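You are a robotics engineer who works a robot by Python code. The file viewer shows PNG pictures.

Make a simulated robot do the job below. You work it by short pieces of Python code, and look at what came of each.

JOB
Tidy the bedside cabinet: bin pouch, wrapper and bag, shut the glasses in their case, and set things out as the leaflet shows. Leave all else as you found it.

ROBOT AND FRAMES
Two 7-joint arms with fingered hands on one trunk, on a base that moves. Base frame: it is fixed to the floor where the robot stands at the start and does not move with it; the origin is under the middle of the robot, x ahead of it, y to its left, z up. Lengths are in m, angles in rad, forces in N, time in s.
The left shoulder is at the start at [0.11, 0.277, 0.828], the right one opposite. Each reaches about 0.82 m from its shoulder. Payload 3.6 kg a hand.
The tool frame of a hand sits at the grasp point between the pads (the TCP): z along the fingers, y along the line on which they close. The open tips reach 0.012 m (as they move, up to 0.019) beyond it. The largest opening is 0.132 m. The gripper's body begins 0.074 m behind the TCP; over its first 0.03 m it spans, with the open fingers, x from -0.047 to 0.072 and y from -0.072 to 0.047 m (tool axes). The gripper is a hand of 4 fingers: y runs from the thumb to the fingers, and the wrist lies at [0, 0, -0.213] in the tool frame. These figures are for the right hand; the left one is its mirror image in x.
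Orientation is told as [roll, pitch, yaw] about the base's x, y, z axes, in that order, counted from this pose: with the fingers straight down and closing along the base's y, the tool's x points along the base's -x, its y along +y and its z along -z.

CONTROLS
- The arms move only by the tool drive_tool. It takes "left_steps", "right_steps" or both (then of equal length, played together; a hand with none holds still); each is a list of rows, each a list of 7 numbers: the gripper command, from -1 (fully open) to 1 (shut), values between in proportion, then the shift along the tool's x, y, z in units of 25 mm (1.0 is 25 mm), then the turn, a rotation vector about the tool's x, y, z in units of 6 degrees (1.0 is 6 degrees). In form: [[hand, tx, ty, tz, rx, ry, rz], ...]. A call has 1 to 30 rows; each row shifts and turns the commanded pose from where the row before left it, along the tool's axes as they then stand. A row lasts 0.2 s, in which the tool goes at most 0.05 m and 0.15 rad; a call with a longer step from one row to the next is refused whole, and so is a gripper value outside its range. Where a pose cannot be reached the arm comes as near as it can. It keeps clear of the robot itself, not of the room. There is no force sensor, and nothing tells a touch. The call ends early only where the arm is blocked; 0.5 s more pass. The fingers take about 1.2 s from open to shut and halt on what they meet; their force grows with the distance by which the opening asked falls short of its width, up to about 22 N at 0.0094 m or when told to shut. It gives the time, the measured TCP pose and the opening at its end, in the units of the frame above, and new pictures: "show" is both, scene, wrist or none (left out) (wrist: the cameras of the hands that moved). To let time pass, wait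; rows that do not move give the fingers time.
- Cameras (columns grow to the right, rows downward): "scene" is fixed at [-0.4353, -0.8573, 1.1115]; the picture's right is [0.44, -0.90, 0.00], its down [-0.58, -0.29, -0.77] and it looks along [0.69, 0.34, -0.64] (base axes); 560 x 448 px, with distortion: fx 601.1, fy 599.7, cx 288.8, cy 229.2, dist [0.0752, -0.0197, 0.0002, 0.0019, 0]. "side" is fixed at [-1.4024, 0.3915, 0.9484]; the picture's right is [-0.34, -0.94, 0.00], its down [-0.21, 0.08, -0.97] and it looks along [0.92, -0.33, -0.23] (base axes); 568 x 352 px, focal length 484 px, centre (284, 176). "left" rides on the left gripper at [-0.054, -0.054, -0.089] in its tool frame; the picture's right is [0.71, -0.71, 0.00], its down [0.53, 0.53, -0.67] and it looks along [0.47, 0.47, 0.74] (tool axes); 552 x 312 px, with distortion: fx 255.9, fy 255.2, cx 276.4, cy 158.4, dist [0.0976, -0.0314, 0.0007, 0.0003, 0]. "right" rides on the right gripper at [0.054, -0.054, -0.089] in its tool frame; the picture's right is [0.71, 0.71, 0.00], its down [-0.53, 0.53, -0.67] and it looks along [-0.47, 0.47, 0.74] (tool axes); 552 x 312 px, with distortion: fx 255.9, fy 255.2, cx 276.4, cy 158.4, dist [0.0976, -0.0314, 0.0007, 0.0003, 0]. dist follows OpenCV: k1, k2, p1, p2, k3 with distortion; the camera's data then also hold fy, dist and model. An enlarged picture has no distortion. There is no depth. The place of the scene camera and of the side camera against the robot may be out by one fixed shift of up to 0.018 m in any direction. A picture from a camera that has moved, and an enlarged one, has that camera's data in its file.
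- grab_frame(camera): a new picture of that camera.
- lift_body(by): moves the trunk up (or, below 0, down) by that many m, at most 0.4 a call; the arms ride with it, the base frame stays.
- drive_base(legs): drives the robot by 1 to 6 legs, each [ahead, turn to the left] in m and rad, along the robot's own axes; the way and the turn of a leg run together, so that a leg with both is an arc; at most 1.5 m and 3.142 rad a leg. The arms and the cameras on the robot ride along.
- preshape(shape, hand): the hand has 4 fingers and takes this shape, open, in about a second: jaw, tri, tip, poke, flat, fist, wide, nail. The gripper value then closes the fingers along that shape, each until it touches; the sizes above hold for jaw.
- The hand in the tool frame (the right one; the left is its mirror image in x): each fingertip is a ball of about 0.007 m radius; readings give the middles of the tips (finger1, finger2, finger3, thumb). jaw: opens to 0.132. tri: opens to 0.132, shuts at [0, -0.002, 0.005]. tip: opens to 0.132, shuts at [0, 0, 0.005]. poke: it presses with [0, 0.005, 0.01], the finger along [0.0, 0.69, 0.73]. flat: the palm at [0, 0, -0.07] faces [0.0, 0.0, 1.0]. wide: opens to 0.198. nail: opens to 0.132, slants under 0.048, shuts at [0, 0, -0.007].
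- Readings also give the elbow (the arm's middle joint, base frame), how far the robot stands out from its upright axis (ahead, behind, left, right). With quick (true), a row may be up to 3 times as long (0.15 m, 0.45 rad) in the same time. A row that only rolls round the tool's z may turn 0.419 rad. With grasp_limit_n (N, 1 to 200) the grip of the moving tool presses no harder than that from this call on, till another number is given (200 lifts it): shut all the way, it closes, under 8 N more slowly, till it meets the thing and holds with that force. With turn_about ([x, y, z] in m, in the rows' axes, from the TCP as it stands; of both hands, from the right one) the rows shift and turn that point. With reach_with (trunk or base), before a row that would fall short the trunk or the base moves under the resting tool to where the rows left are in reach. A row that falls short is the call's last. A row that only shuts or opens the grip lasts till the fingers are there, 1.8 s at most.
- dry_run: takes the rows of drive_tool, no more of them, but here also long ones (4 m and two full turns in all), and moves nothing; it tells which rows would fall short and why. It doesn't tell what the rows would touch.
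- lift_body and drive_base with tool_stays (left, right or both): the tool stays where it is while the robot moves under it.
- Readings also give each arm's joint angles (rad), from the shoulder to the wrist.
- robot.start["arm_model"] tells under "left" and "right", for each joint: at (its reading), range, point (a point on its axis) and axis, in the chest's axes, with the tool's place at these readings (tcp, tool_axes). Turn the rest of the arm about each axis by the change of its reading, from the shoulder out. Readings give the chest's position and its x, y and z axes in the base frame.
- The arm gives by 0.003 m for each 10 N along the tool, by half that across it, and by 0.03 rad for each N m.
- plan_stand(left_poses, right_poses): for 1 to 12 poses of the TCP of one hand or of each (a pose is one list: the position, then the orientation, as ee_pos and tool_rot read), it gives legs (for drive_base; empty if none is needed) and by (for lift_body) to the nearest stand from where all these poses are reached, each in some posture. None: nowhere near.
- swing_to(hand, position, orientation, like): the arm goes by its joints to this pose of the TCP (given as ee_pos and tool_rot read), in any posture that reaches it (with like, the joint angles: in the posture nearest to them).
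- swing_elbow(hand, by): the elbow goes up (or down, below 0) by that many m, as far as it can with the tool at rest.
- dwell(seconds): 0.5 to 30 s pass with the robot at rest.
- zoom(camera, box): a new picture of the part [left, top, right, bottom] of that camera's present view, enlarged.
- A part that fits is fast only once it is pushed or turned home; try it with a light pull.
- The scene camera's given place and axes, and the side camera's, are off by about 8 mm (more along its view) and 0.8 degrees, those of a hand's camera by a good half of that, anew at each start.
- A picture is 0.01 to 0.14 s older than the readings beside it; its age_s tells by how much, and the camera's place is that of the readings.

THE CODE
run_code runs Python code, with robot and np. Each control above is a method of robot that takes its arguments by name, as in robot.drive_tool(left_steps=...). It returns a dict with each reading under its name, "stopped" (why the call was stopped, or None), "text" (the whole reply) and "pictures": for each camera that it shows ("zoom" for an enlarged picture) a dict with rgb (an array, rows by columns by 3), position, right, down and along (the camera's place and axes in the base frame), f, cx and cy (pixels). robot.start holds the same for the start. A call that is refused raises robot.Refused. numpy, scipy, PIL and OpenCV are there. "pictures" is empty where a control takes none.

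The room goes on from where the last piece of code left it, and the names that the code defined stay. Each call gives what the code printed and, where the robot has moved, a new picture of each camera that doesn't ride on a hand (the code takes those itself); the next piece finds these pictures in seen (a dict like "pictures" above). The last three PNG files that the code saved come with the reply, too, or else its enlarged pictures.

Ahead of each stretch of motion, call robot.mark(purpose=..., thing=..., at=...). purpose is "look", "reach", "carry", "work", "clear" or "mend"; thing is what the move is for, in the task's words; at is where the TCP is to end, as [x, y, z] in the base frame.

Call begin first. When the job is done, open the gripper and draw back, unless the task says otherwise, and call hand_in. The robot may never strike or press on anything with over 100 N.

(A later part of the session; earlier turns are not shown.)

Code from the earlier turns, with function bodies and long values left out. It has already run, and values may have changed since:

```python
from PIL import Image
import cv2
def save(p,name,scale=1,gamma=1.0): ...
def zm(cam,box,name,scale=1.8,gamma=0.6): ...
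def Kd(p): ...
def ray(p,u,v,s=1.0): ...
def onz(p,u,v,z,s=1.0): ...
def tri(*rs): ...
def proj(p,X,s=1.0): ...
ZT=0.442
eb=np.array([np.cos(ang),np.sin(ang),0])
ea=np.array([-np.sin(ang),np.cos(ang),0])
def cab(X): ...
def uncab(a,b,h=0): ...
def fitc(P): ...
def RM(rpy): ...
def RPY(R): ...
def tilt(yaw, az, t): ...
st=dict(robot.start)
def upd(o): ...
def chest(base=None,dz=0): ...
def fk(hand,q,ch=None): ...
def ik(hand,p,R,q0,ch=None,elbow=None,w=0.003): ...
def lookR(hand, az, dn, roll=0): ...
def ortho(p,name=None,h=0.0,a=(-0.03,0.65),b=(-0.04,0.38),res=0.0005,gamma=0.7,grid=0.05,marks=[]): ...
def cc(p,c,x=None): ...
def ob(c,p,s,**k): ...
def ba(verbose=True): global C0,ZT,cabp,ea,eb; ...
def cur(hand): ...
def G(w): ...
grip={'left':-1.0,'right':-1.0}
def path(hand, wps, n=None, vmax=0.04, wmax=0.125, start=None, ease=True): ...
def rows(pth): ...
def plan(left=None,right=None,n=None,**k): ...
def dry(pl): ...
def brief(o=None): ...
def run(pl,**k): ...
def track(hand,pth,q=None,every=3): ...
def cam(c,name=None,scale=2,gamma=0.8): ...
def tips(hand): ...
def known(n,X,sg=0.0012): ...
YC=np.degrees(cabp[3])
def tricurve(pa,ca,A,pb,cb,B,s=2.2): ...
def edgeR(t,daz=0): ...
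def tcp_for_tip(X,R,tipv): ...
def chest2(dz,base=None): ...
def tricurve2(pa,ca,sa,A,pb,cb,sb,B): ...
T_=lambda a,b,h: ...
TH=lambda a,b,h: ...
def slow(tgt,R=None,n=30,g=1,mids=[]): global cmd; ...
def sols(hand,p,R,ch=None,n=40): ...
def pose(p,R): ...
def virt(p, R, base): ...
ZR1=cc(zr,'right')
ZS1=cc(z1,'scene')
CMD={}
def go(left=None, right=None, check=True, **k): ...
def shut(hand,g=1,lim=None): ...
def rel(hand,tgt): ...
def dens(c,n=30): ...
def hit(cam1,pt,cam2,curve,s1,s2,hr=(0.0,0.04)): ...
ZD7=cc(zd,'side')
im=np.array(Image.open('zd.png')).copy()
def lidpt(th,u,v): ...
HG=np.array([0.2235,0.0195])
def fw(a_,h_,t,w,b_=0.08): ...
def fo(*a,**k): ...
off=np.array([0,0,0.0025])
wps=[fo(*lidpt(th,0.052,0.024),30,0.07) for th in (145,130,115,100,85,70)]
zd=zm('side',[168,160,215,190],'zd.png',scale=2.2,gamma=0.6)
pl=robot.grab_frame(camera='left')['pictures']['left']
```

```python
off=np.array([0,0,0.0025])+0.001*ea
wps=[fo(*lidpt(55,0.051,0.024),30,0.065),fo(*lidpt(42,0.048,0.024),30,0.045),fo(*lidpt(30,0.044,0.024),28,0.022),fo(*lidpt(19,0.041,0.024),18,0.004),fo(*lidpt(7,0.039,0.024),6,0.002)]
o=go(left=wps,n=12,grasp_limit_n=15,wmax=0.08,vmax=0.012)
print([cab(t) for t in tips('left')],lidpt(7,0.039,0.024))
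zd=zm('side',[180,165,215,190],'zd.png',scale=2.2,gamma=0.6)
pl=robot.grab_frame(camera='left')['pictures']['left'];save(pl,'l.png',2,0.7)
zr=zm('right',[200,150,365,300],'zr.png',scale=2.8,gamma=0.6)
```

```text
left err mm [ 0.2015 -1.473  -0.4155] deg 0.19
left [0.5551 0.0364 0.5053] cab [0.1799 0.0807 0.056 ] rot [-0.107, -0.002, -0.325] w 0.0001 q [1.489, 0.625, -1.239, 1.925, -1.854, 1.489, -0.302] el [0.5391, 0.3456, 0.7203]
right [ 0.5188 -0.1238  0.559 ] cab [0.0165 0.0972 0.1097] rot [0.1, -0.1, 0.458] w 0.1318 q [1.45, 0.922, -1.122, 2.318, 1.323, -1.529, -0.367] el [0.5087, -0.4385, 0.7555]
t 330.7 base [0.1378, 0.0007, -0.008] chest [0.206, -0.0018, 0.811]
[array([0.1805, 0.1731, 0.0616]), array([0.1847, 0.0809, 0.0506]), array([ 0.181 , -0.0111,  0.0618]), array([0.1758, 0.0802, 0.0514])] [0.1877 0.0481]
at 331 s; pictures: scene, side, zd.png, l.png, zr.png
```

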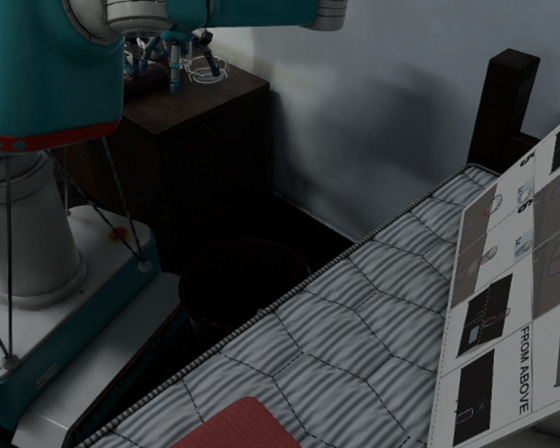

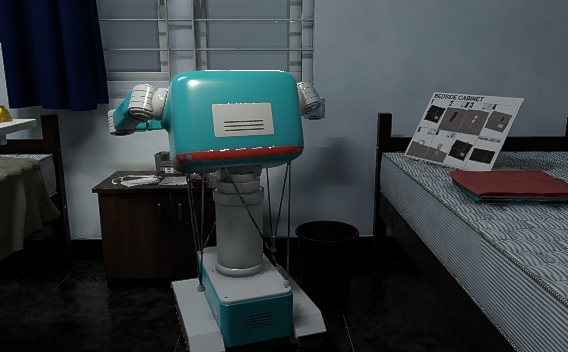

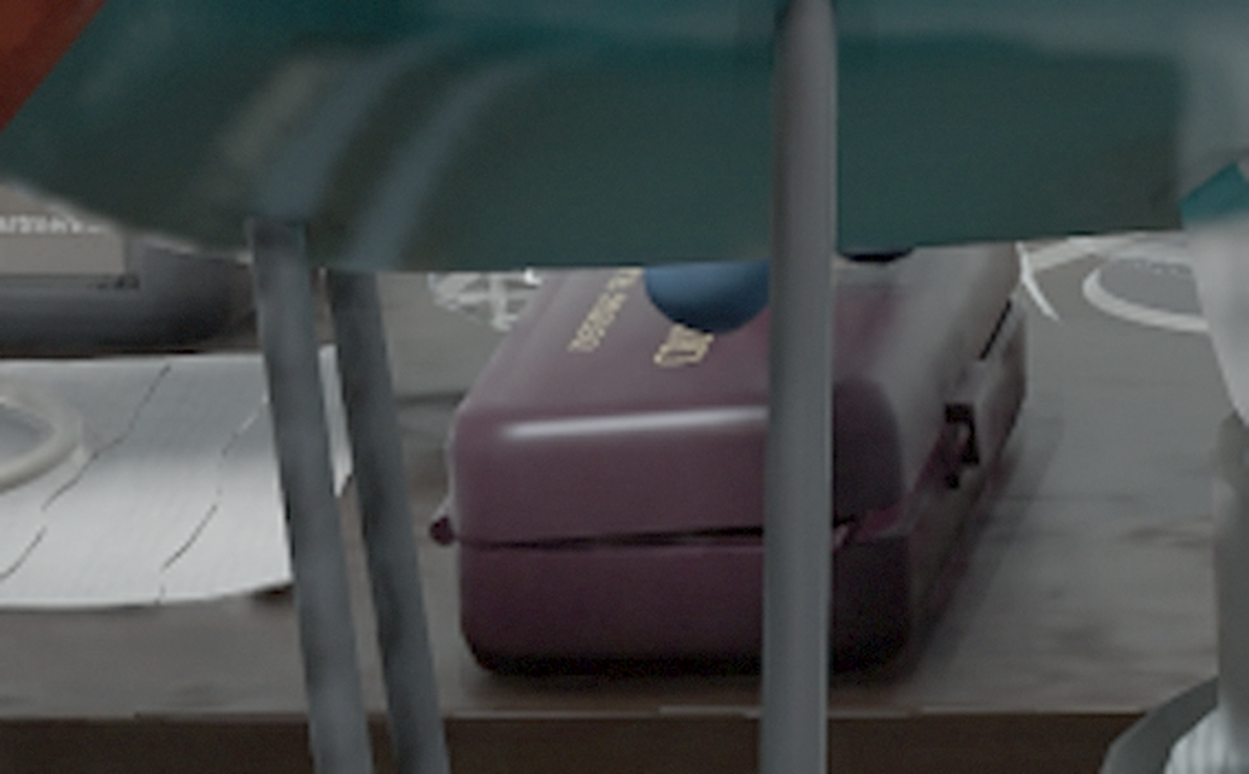

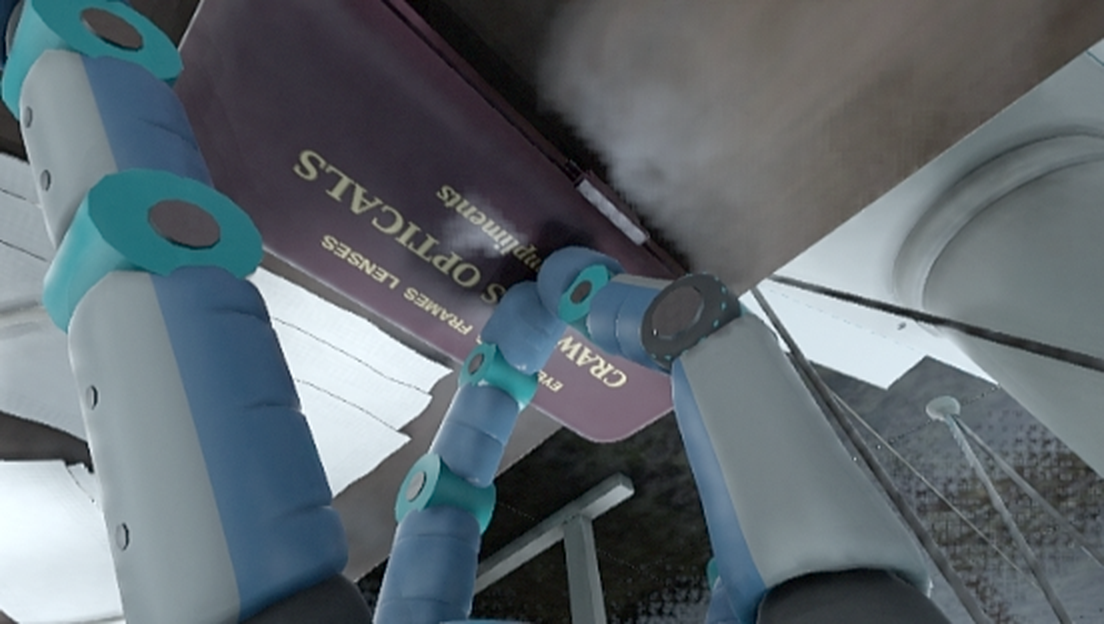

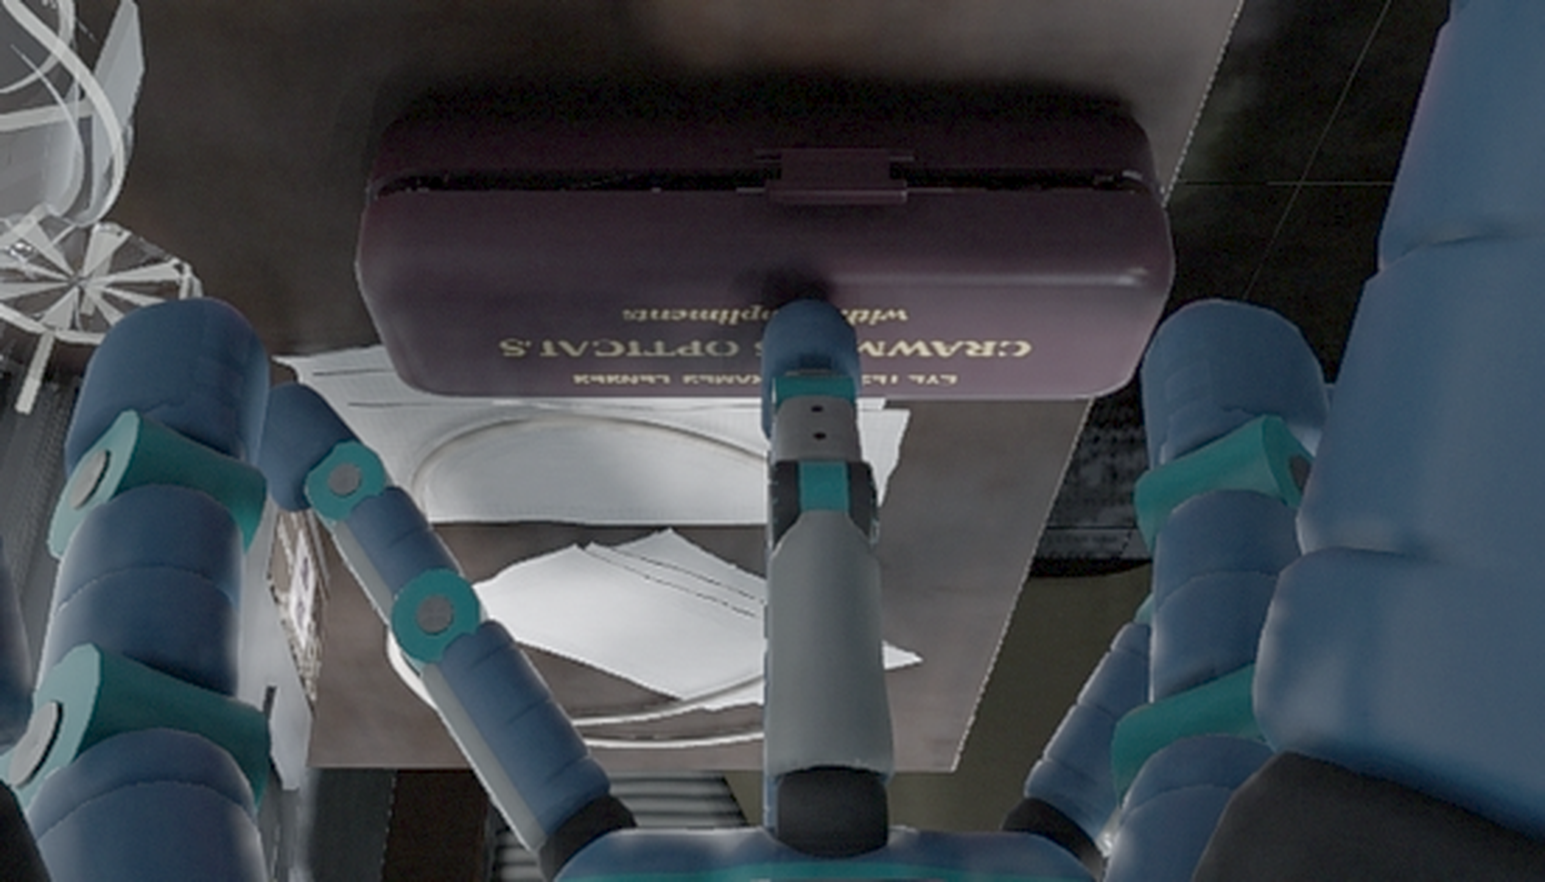

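```python
Rv0=tilt(YC,0,0)
o=go(left=[(rel('left',uncab(0.178,0.079,0.0525)),Rv0,grip['left']),(rel('left',uncab(0.178,0.079,0.0445)),Rv0,grip['left'])],n=7,wmax=0.06,vmax=0.003)
print([cab(t) for t in tips('left')],st['left_fingertips'])
zd=zm('side',[180,165,215,190],'zd.png',scale=2.2,gamma=0.6)
zr=zm('right',[200,150,365,300],'zr.png',scale=2.8,gamma=0.6)
```

```text
left err mm [1.4948 0.4475 4.5518] deg 0.49
left [0.5542 0.037  0.4988] cab [0.1802 0.0796 0.0495] rot [-0.003, -0.008, -0.323] w 0.0001 q [1.527, 0.564, -1.29, 1.895, -1.887, 1.559, -0.248] el [0.5466, 0.3248, 0.7262]
right [ 0.5185 -0.1238  0.5592] cab [0.0164 0.0969 0.1099] rot [0.098, -0.099, 0.459] w 0.1318 q [1.449, 0.922, -1.124, 2.316, 1.323, -1.529, -0.367] el [0.5087, -0.4385, 0.7555]
t 332.2 base [0.1378, 0.0007, -0.008] chest [0.2049, -0.0013, 0.8115]
[array([0.1802, 0.1602, 0.0479]), array([0.1855, 0.0799, 0.0447]), array([ 0.1803, -0.005 ,  0.0482]), array([0.1773, 0.0804, 0.0441])] [[-0.0806, -0.0001, 0.0022], [-0.0002, 0.0053, 0.0048], [0.0846, 0.0001, 0.0006], [-0.0007, -0.0029, 0.0054]]
at 332 s; pictures: scene, side, zd.png, zr.png
```

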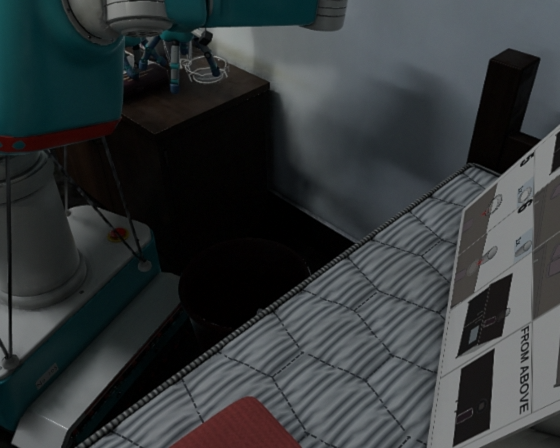

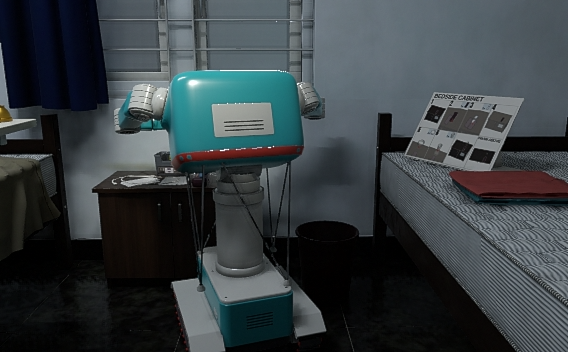

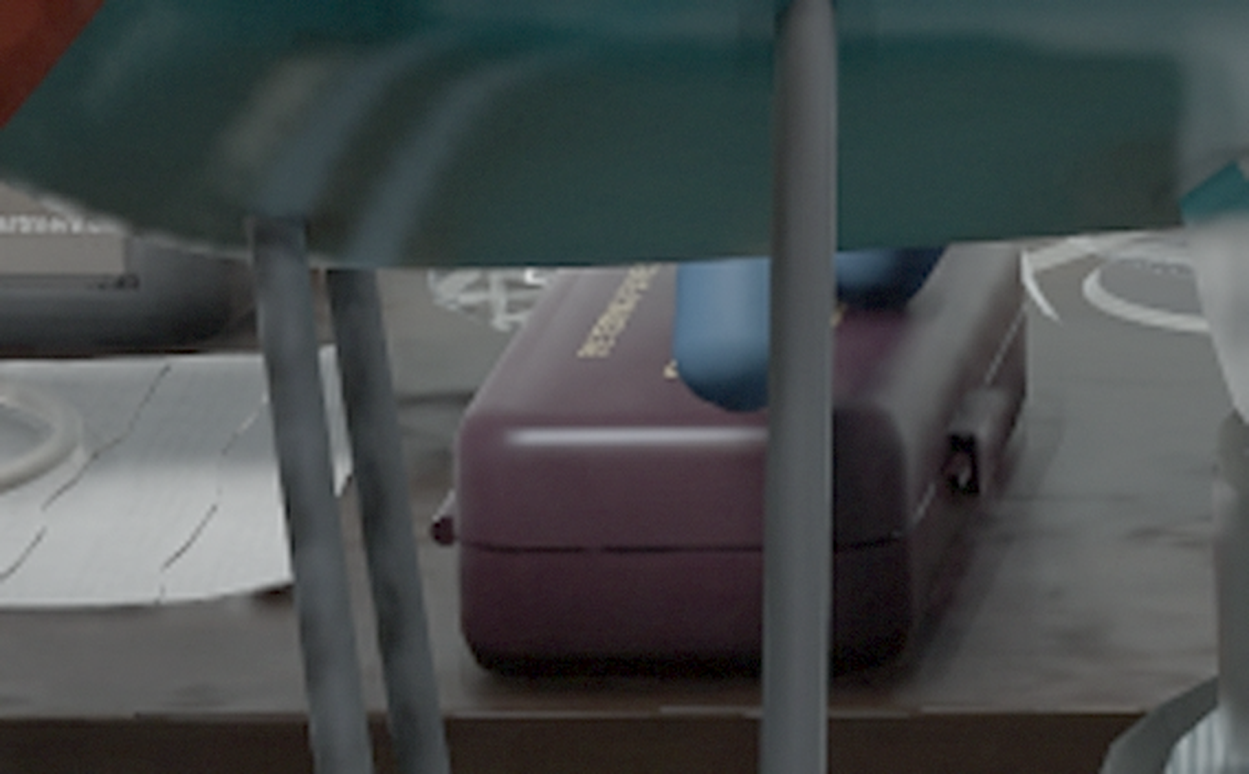

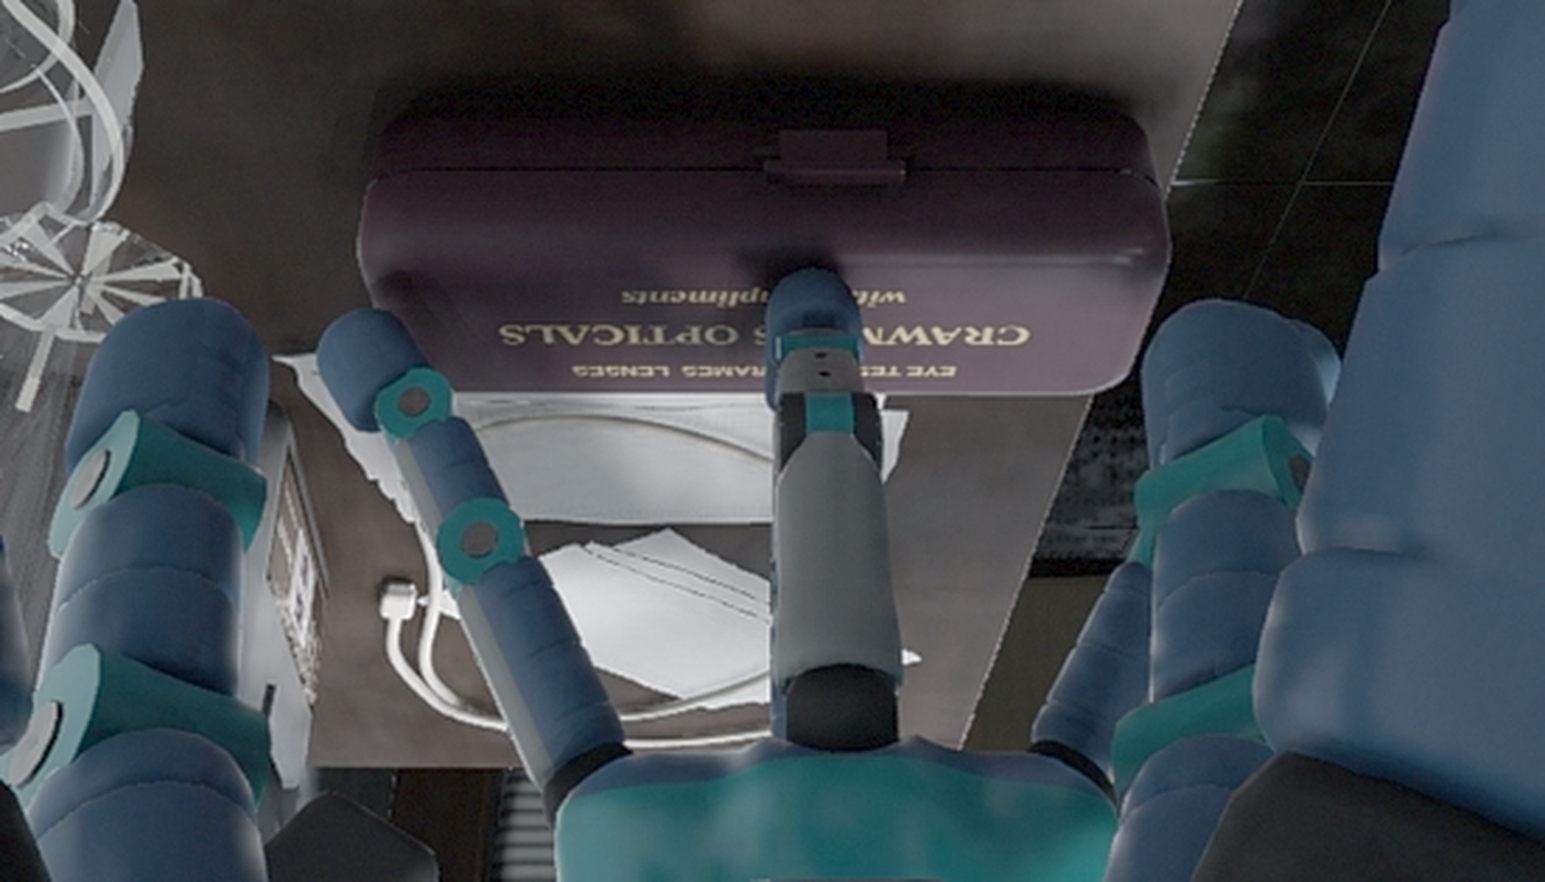

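```python
robot.mark(purpose='reach',thing='tumbler',at=[float(v) for v in uncab(0.233,0.244,0.10)])
Rt=tilt(YC-45,0,0)
o=go(left=[(uncab(0.183,0.082,0.10),tilt(YC-5,0,0),0.9),(uncab(0.195,0.115,0.175),tilt(YC-20,0,0),0.3),(uncab(0.222,0.228,0.195),Rt,-0.6)],vmax=0.028,wmax=0.12)
o=upd(robot.preshape(shape='jaw',hand='left'));grip['left']=-1
pl=robot.grab_frame(camera='left')['pictures']['left'];save(pl,'l.png',2,0.7);PT1=cc(pl,'left')
zd=zm('side',[180,165,215,190],'zd.png',scale=2.2,gamma=0.6)
pr=robot.grab_frame(camera='right')['pictures']['right'];save(pr,'r.png',2,0.7)
```

```text
left err mm [ 2.4362 -1.1046  0.0673] deg 0.17
left [0.7106 0.0283 0.6444] cab [0.2217 0.2307 0.1951] rot [-0.001, -0.002, -1.107] w 0.0997 q [1.855, 0.504, -1.145, 1.257, -1.623, 1.696, -1.531] el [0.5675, 0.2758, 0.8219]
right [ 0.5187 -0.1237  0.5591] cab [0.0166 0.0971 0.1098] rot [0.098, -0.099, 0.459] w 0.1318 q [1.45, 0.922, -1.122, 2.318, 1.323, -1.529, -0.365] el [0.5087, -0.4385, 0.7555]
t 334.9 base [0.1378, 0.0007, -0.008] chest [0.2057, -0.0016, 0.811]
at 336 s; pictures: scene, side, l.png, zd.png, r.png
```

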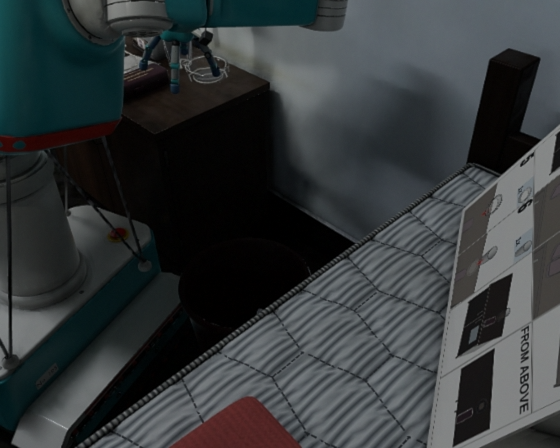

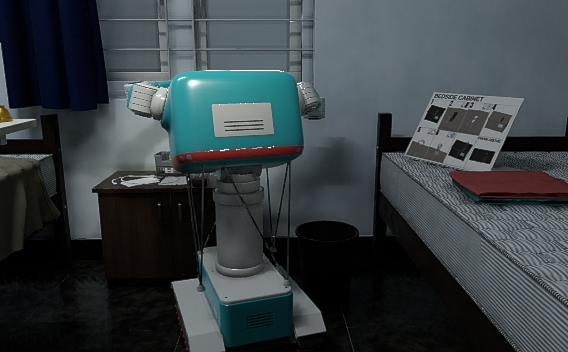

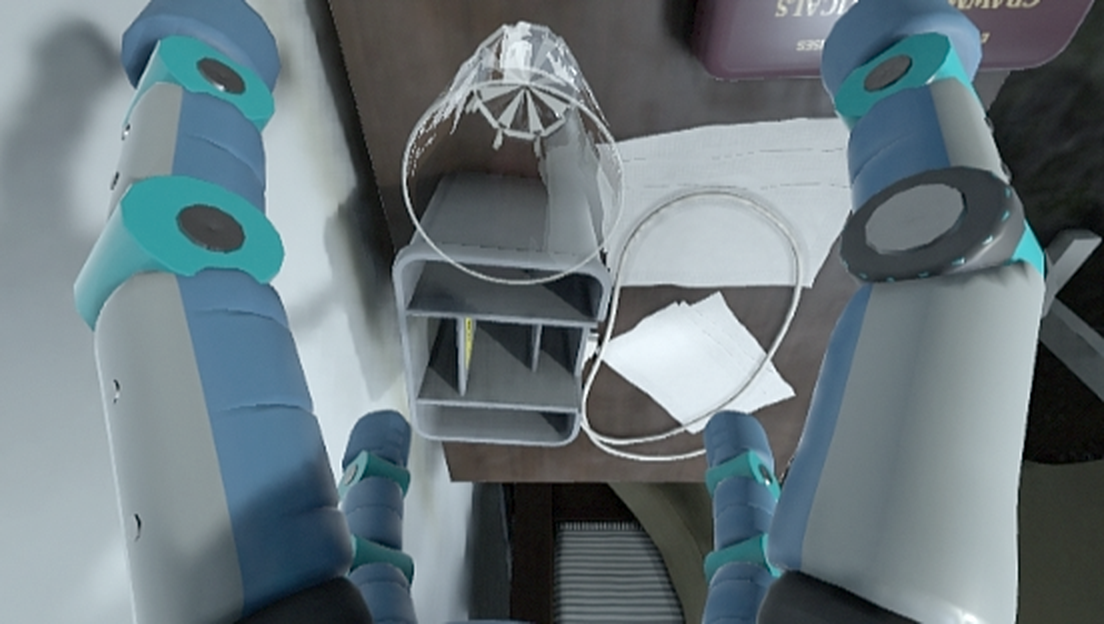

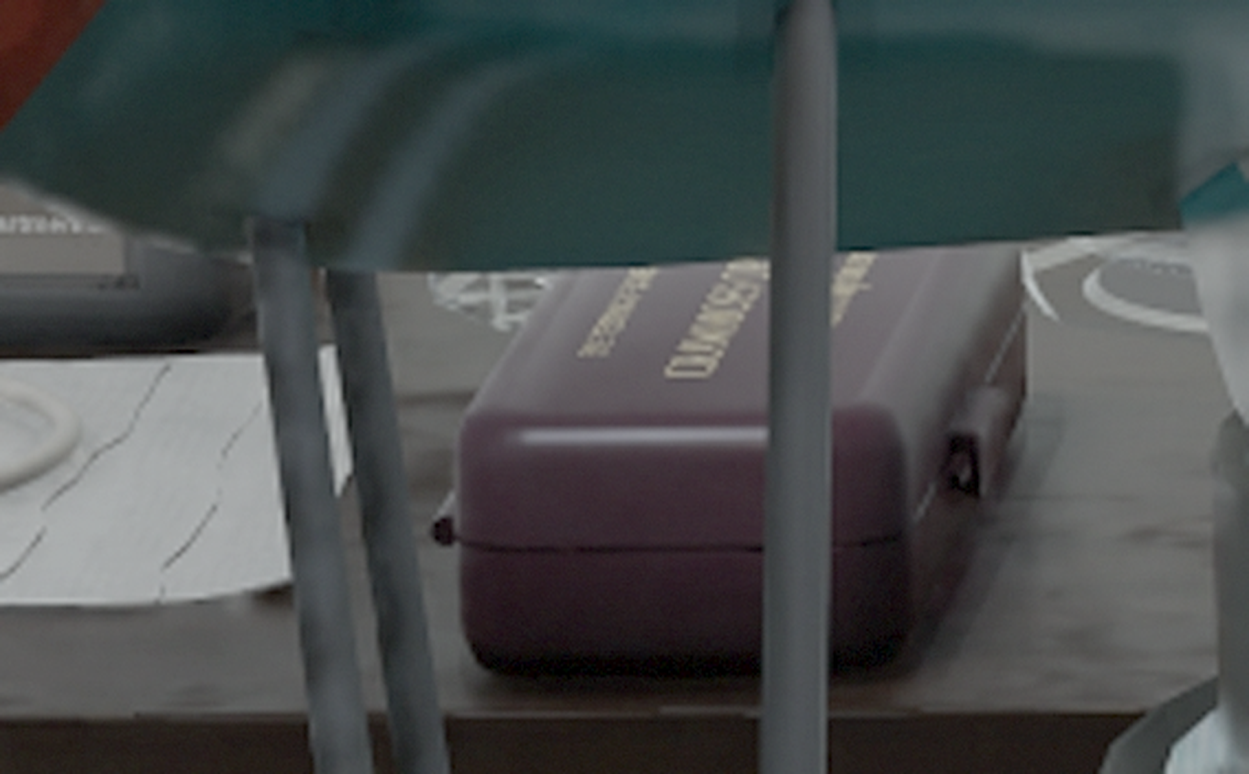

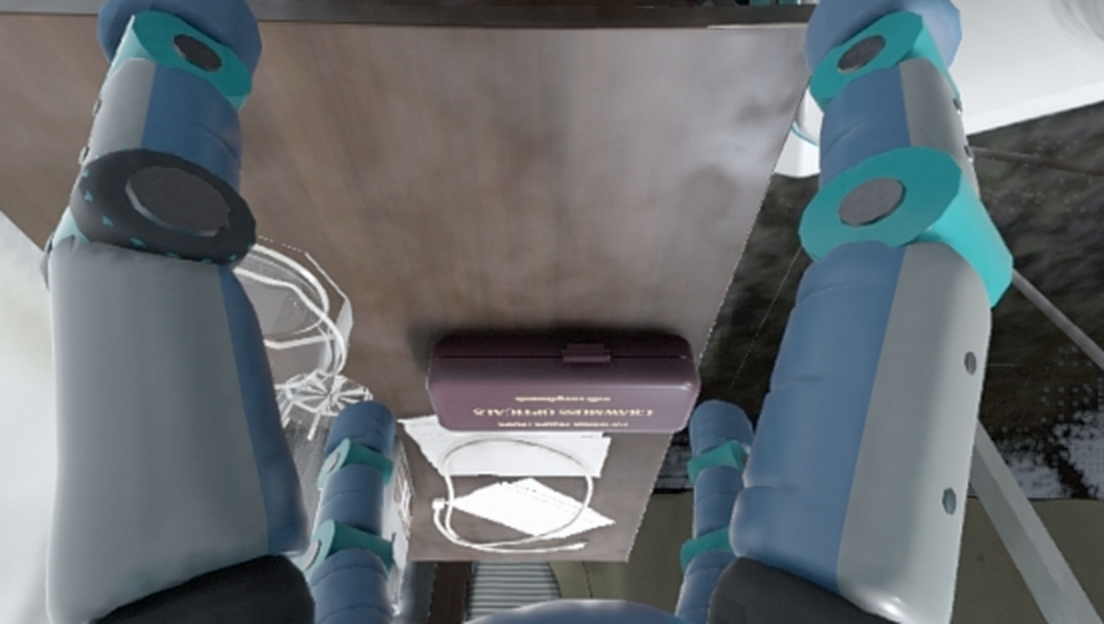

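```python
zl=zm('left',[180,0,330,170],'zl.png',scale=3,gamma=0.7);ZT1=cc(zl,'left')
rim=[(403,175),(410,140),(440,105),(480,86),(520,82),(565,92),(600,120),(620,160),(621,200),(600,242),(560,272),(505,282),(460,268),(420,228)]
for hh in (0.11,0.115,0.12,0.125,0.13):
    print(hh,fitc([cab(onz(PT1,*uv,ZT+hh,2)) for uv in rim]))
print('base',cab(onz(PT1,524,88,ZT+0.002,2)))
for hh in (0.09,0.1,0.11):
    print(hh,[np.round(cab(onz(PT1,*uv,ZT+hh,2))[:2],3) for uv in [(410,246),(500,250),(590,254),(610,275),(394,268),(575,440),(415,435)]])
print('tidy bottom',[np.round(cab(onz(PT1,*uv,ZT,2))[:2],3) for uv in [(450,174),(545,178)]])
```

```text
0.11 (array([0.2371, 0.2455]), np.float64(0.0403775550704772), np.float64(0.0006997990250970253))
0.115 (array([0.2344, 0.2451]), np.float64(0.0392199749496978), np.float64(0.0006797365562679766))
0.12 (array([0.2317, 0.2447]), np.float64(0.038062394828916914), np.float64(0.0006596740874389571))
0.125 (array([0.229 , 0.2442]), np.float64(0.03690481470813572), np.float64(0.0006396116186099363))
0.13 (array([0.2263, 0.2438]), np.float64(0.03574723458735787), np.float64(0.0006195491497809076))
base [0.2338 0.2461 0.002 ]
0.09 [array([0.273, 0.295]), array([0.275, 0.255]), array([0.277, 0.214]), array([0.289, 0.204]), array([0.285, 0.305]), array([0.422, 0.216]), array([0.416, 0.317])]
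0.1 [array([0.266, 0.292]), array([0.268, 0.254]), array([0.27 , 0.215]), array([0.281, 0.205]), array([0.278, 0.301]), array([0.408, 0.217]), array([0.402, 0.313])]
0.11 [array([0.26 , 0.288]), array([0.261, 0.252]), array([0.263, 0.216]), array([0.274, 0.207]), array([0.271, 0.297]), array([0.393, 0.218]), array([0.388, 0.309])]
tidy bottom [array([0.283, 0.292]), array([0.285, 0.236])]
at 336 s; pictures: zl.png
```

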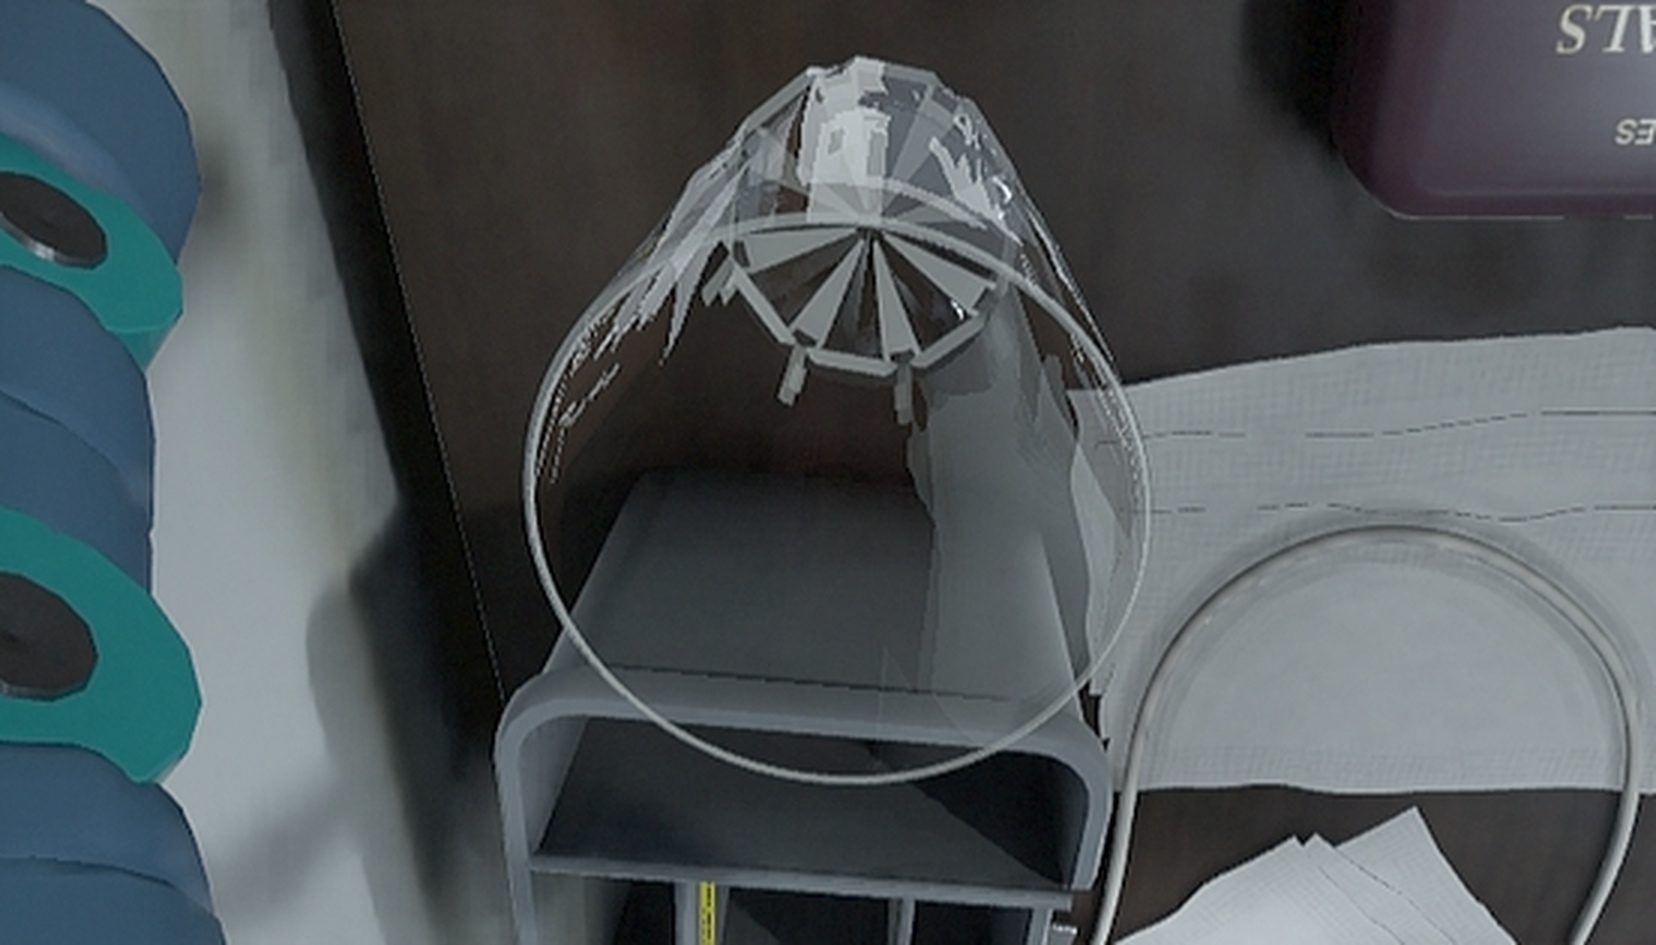

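```python
ringS=[(744,560),(770,585),(820,603),(880,606),(950,594),(1005,565),(1019,540)]
ringR=[(125,290),(160,345),(220,400),(290,430),(350,432),(410,408),(437,360),(410,270),(350,215),(270,185),(190,184)]
rimS=[(668,455),(690,492),(760,520),(900,523),(990,502),(1040,465),(1049,420),(1010,377),(960,358),(860,357),(790,370),(720,402)]
rimR=[(150,500),(220,538),(300,545),(380,528),(455,490),(472,430),(452,360),(410,295),(300,238),(220,216),(150,212)]
for nm,A,B,hs in [('ring',ringS,ringR,(0,0.004,0.008)),('rim',rimS,rimR,(0.025,0.03,0.035))]:
    for hh in hs:
        print(nm,hh,fitc([cab(onz(ZS1,*uv,ZT+hh,2.2)) for uv in A]),fitc([cab(onz(ZR1,*uv,ZT+hh,2.6)) for uv in B]))
print([np.round(cab(onz(ZS1,*uv,ZT,2.2))[:2],4) for uv in [(722,594),(835,622),(985,604),(1065,550),(1035,490),(925,460),(780,472),(700,530)]])
print([np.round(cab(onz(ZR1,*uv,ZT,2.6))[:2],4) for uv in [(232,133),(408,205),(485,335),(445,440),(320,468),(168,410)]])
print(fitc([cab(onz(ZS1,*uv,ZT,2.2)) for uv in [(722,594),(835,622),(985,604),(1065,550),(1035,490),(925,460),(780,472),(700,530)]]))
print(fitc([cab(onz(ZR1,*uv,ZT,2.6)) for uv in [(232,133),(408,205),(485,335),(445,440),(320,468),(168,410)]]))
zs=zm('scene',[180,45,238,92],'zs.png',scale=2.4,gamma=0.6)
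```

```text
ring 0 (array([0.1304, 0.2483]), np.float64(0.03520401940698168), np.float64(0.00021150394415823942)) (array([0.1306, 0.249 ]), np.float64(0.03524650410669798), np.float64(0.0006543541824042761))
ring 0.004 (array([0.1237, 0.2434]), np.float64(0.03499142408650625), np.float64(0.00021022668236967318)) (array([0.1278, 0.2466]), np.float64(0.034756426457753474), np.float64(0.00064525585145153))
ring 0.008 (array([0.117 , 0.2384]), np.float64(0.03477882876602733), np.float64(0.00020894942058113876)) (array([0.125 , 0.2442]), np.float64(0.034266348808809306), np.float64(0.0006361575204987876))
rim 0.025 (array([0.1371, 0.2515]), np.float64(0.049374731377260346), np.float64(0.0015623897371430946)) (array([0.1343, 0.2484]), np.float64(0.047435831920579125), np.float64(0.0014628600847872944))
rim 0.03 (array([0.1283, 0.245 ]), np.float64(0.048987397639340347), np.float64(0.001550133138674704)) (array([0.1304, 0.2452]), np.float64(0.04653291476571246), np.float64(0.0014350152802957193))
rim 0.035 (array([0.1195, 0.2386]), np.float64(0.04860006390142152), np.float64(0.001537876540206358)) (array([0.1265, 0.2419]), np.float64(0.04562999761084703), np.float64(0.001407170475804177))
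[array([0.1373, 0.2021]), array([0.1047, 0.2123]), array([0.0851, 0.2449]), array([0.0936, 0.2785]), array([0.1256, 0.2957]), array([0.1601, 0.2871]), array([0.182, 0.256]), array([0.1701, 0.2205])]
[array([0.0837, 0.2448]), array([0.1015, 0.2122]), array([0.1367, 0.2037]), array([0.1688, 0.2215]), array([0.1779, 0.2558]), array([0.1588, 0.2873])]
(array([0.133 , 0.2495]), np.float64(0.04764992100275114), np.float64(0.0010454315950388733))
(array([0.1307, 0.2498]), np.float64(0.04723766119197734), np.float64(0.00041641131872155197))
at 336 s; pictures: zs.png
```

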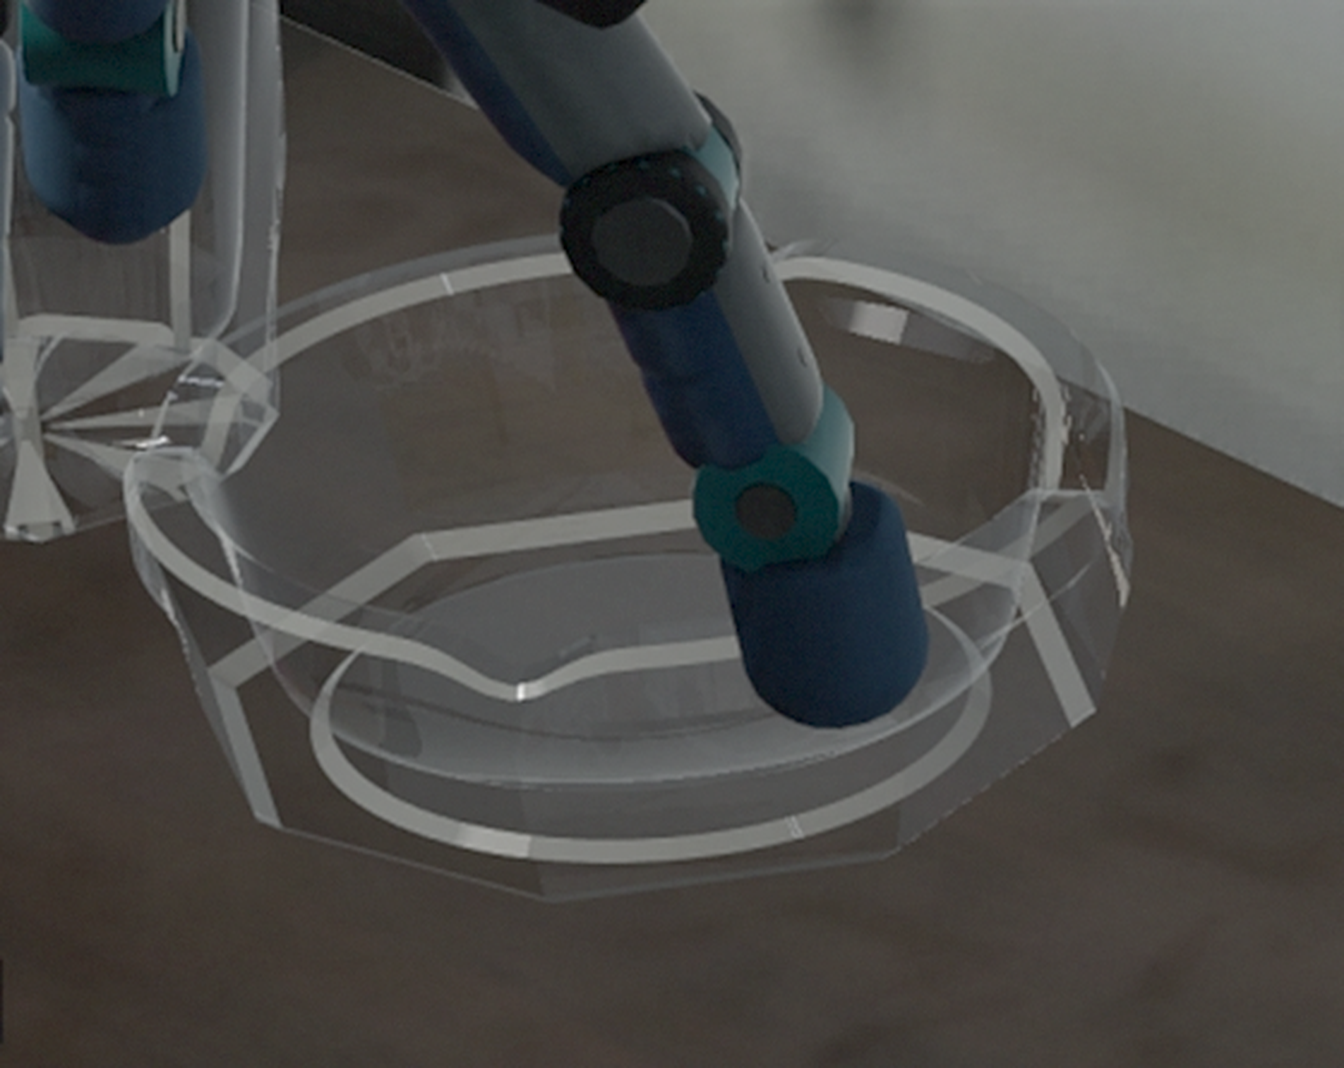

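```python
TC=np.array([0.2333,0.245]);gt=G(0.094)
o=go(left=[(rel('left',uncab(*TC,0.145)),Rt,gt),(rel('left',uncab(*TC,0.128)),Rt,gt)],vmax=0.018)
print([cab(t) for t in tips('left')])
pl=robot.grab_frame(camera='left')['pictures']['left'];PT2=cc(pl,'left')
save(pl,'l.png',2,0.7)
ortho(PT2,'o.png',h=0.117,a=(0.16,0.32),b=(0.17,0.32),res=0.0002,grid=0.01,marks=[cab(t)[:2] for t in tips('left')]+[cab(cur('left')[0])[:2]])
```

```text
left err mm [-0.5389  0.9845 -3.6653] deg 0.19
left [0.7251 0.0367 0.5738] cab [0.2343 0.2417 0.1245] rot [0.001, 0.0, -1.106] w 0.098 q [1.759, 0.475, -1.203, 1.19, -1.695, 1.585, -1.595] el [0.5655, 0.2779, 0.7874]
right [ 0.5188 -0.1238  0.5591] cab [0.0165 0.0972 0.1098] rot [0.097, -0.1, 0.457] w 0.1318 q [1.45, 0.922, -1.122, 2.318, 1.323, -1.529, -0.365] el [0.5087, -0.4385, 0.7555]
t 337.3 base [0.1378, 0.0007, -0.008] chest [0.2058, -0.0016, 0.811]
[array([0.1964, 0.2803, 0.1201]), array([0.2729, 0.2799, 0.1194]), array([0.2729, 0.2028, 0.1183]), array([0.1957, 0.2031, 0.1184])]
at 337 s; pictures: scene, side, l.png, o.png
```

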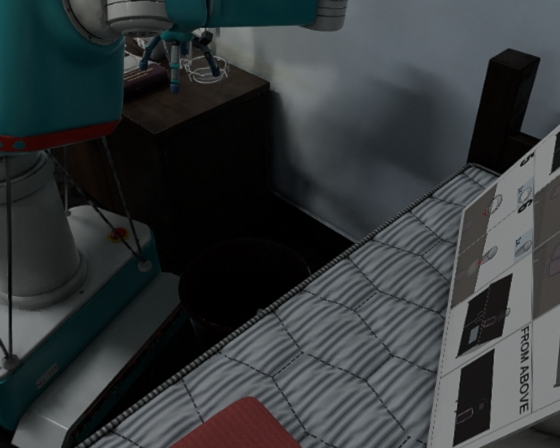

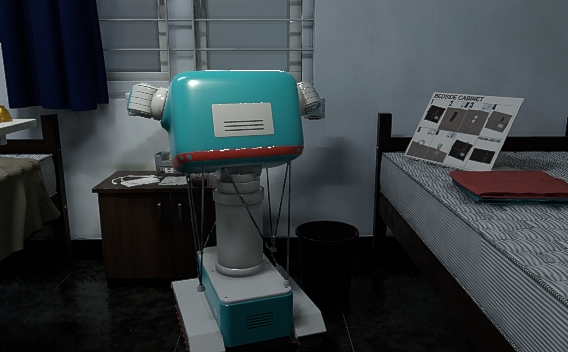

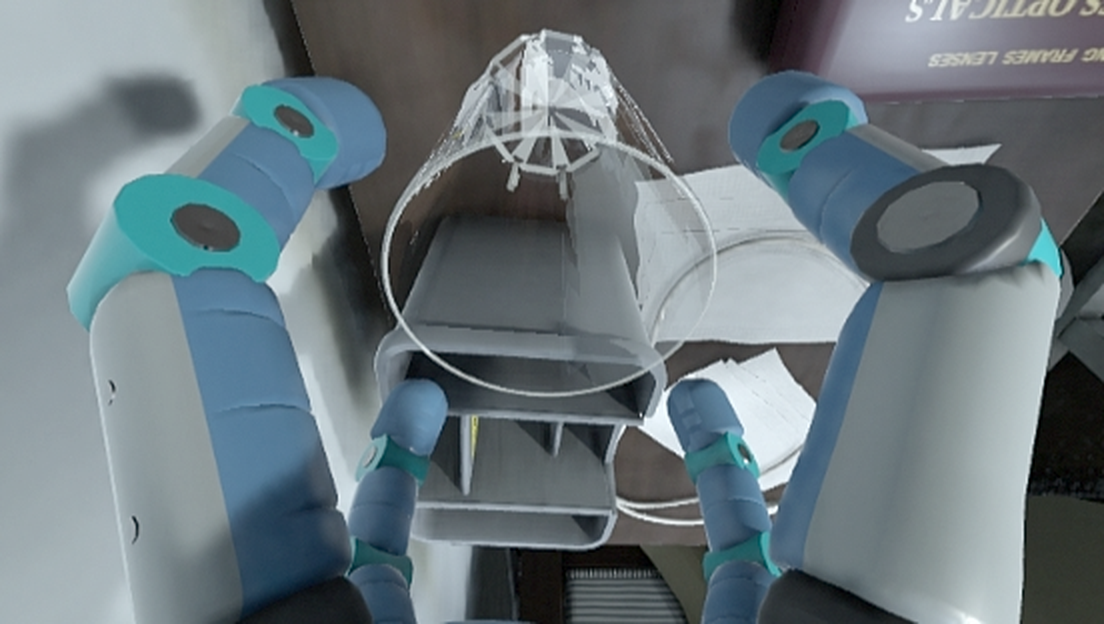

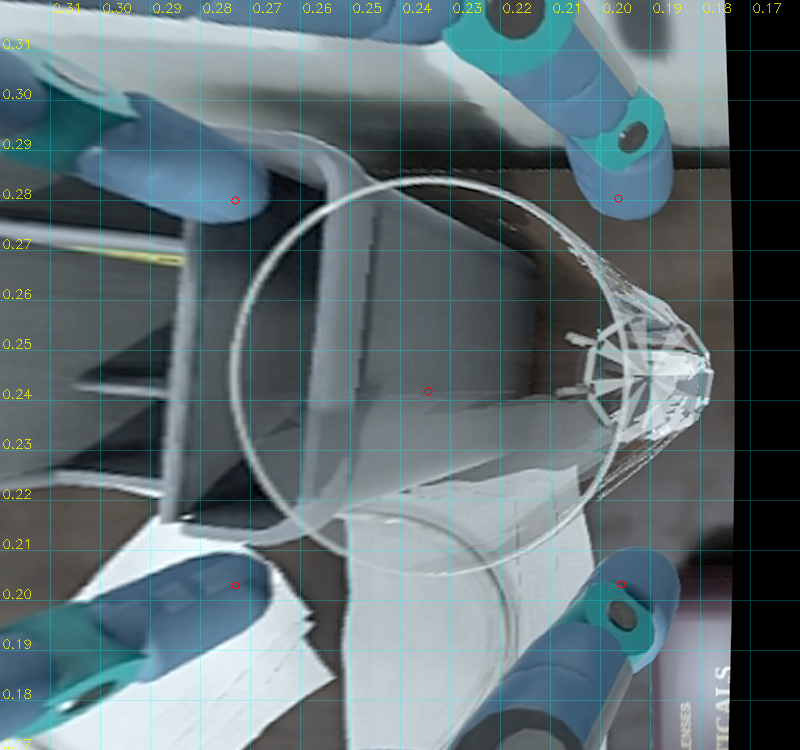

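```python
o=go(left=[(rel('left',uncab(0.2338,0.2435,0.107)),Rt,gt)],n=3)
print([cab(t) for t in tips('left')])
shut('left',1,10)
print([cab(t) for t in tips('left')])
pl=robot.grab_frame(camera='left')['pictures']['left'];PT3=cc(pl,'left');save(pl,'l.png',2,0.7)
```

```text
left err mm [ 1.2492 -0.1775 -2.398 ] deg 0.19
left [0.7284 0.0345 0.5576] cab [0.2333 0.2456 0.1083] rot [0.001, 0.0, -1.106] w 0.094 q [1.74, 0.454, -1.216, 1.159, -1.71, 1.557, -1.611] el [0.5619, 0.2733, 0.7785]
right [ 0.5188 -0.1238  0.559 ] cab [0.0165 0.0972 0.1097] rot [0.097, -0.1, 0.457] w 0.1318 q [1.45, 0.922, -1.122, 2.318, 1.323, -1.529, -0.365] el [0.5087, -0.4385, 0.7555]
t 338.3 base [0.1378, 0.0007, -0.008] chest [0.2058, -0.0016, 0.811]
[array([0.1953, 0.2839, 0.1022]), array([0.2715, 0.2831, 0.1022]), array([0.2711, 0.2076, 0.1027]), array([0.1953, 0.208 , 0.1029])]
left w 0.0696 [[-0.0404, 0.0002, 0.0051], [-0.0004, 0.0401, 0.0051], [0.0418, -0.0001, 0.0053], [0.0005, -0.0432, 0.0046]] None [0.2328 0.2453 0.1083]
[array([0.2045, 0.2742, 0.1032]), array([0.2609, 0.2739, 0.1032]), array([0.2621, 0.2156, 0.1029]), array([0.2024, 0.2145, 0.1036])]
at 341 s; pictures: scene, side, l.png
```

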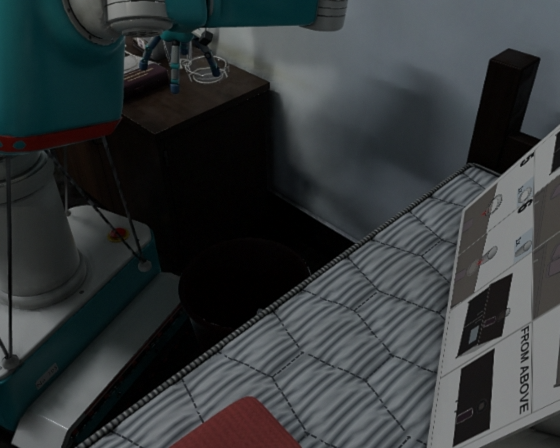

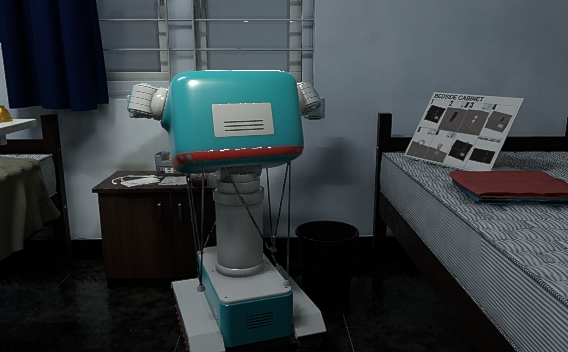

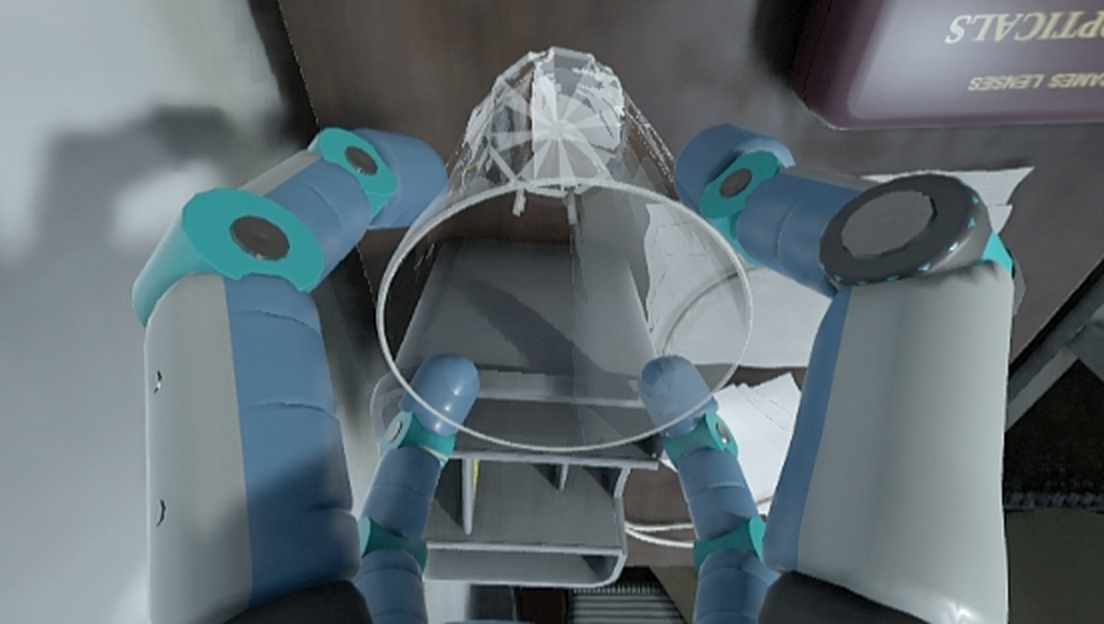

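```python
robot.mark(purpose='carry',thing='tumbler',at=[float(v) for v in uncab(0.34,0.105,0.17)])
o=go(left=[(CMD['left'][0]+[0,0,0.058]-0.005*ea-0.005*eb,Rt,1)],n=7)
print(st['left_fingertips'])
pl=robot.grab_frame(camera='left')['pictures']['left'];PT4=cc(pl,'left');save(pl,'l.png',2,0.7)
```

```text
left err mm [-1.5202 -1.1274 -0.198 ] deg 0.28
left [0.7193 0.0304 0.6178] cab [0.2265 0.2382 0.1685] rot [0.002, -0.002, -1.105] w 0.0696 q [1.824, 0.489, -1.173, 1.218, -1.649, 1.648, -1.562] el [0.5636, 0.2751, 0.8109]
right [ 0.5188 -0.1238  0.5589] cab [0.0165 0.0972 0.1096] rot [0.097, -0.1, 0.457] w 0.1318 q [1.45, 0.922, -1.122, 2.318, 1.323, -1.529, -0.365] el [0.5087, -0.4385, 0.7555]
t 342.6 base [0.1378, 0.0007, -0.008] chest [0.2059, -0.0016, 0.811]
[[-0.0404, 0.0002, 0.0051], [-0.0004, 0.0401, 0.0051], [0.0418, -0.0001, 0.0053], [0.0005, -0.0432, 0.0046]]
at 343 s; pictures: scene, side, l.png
```

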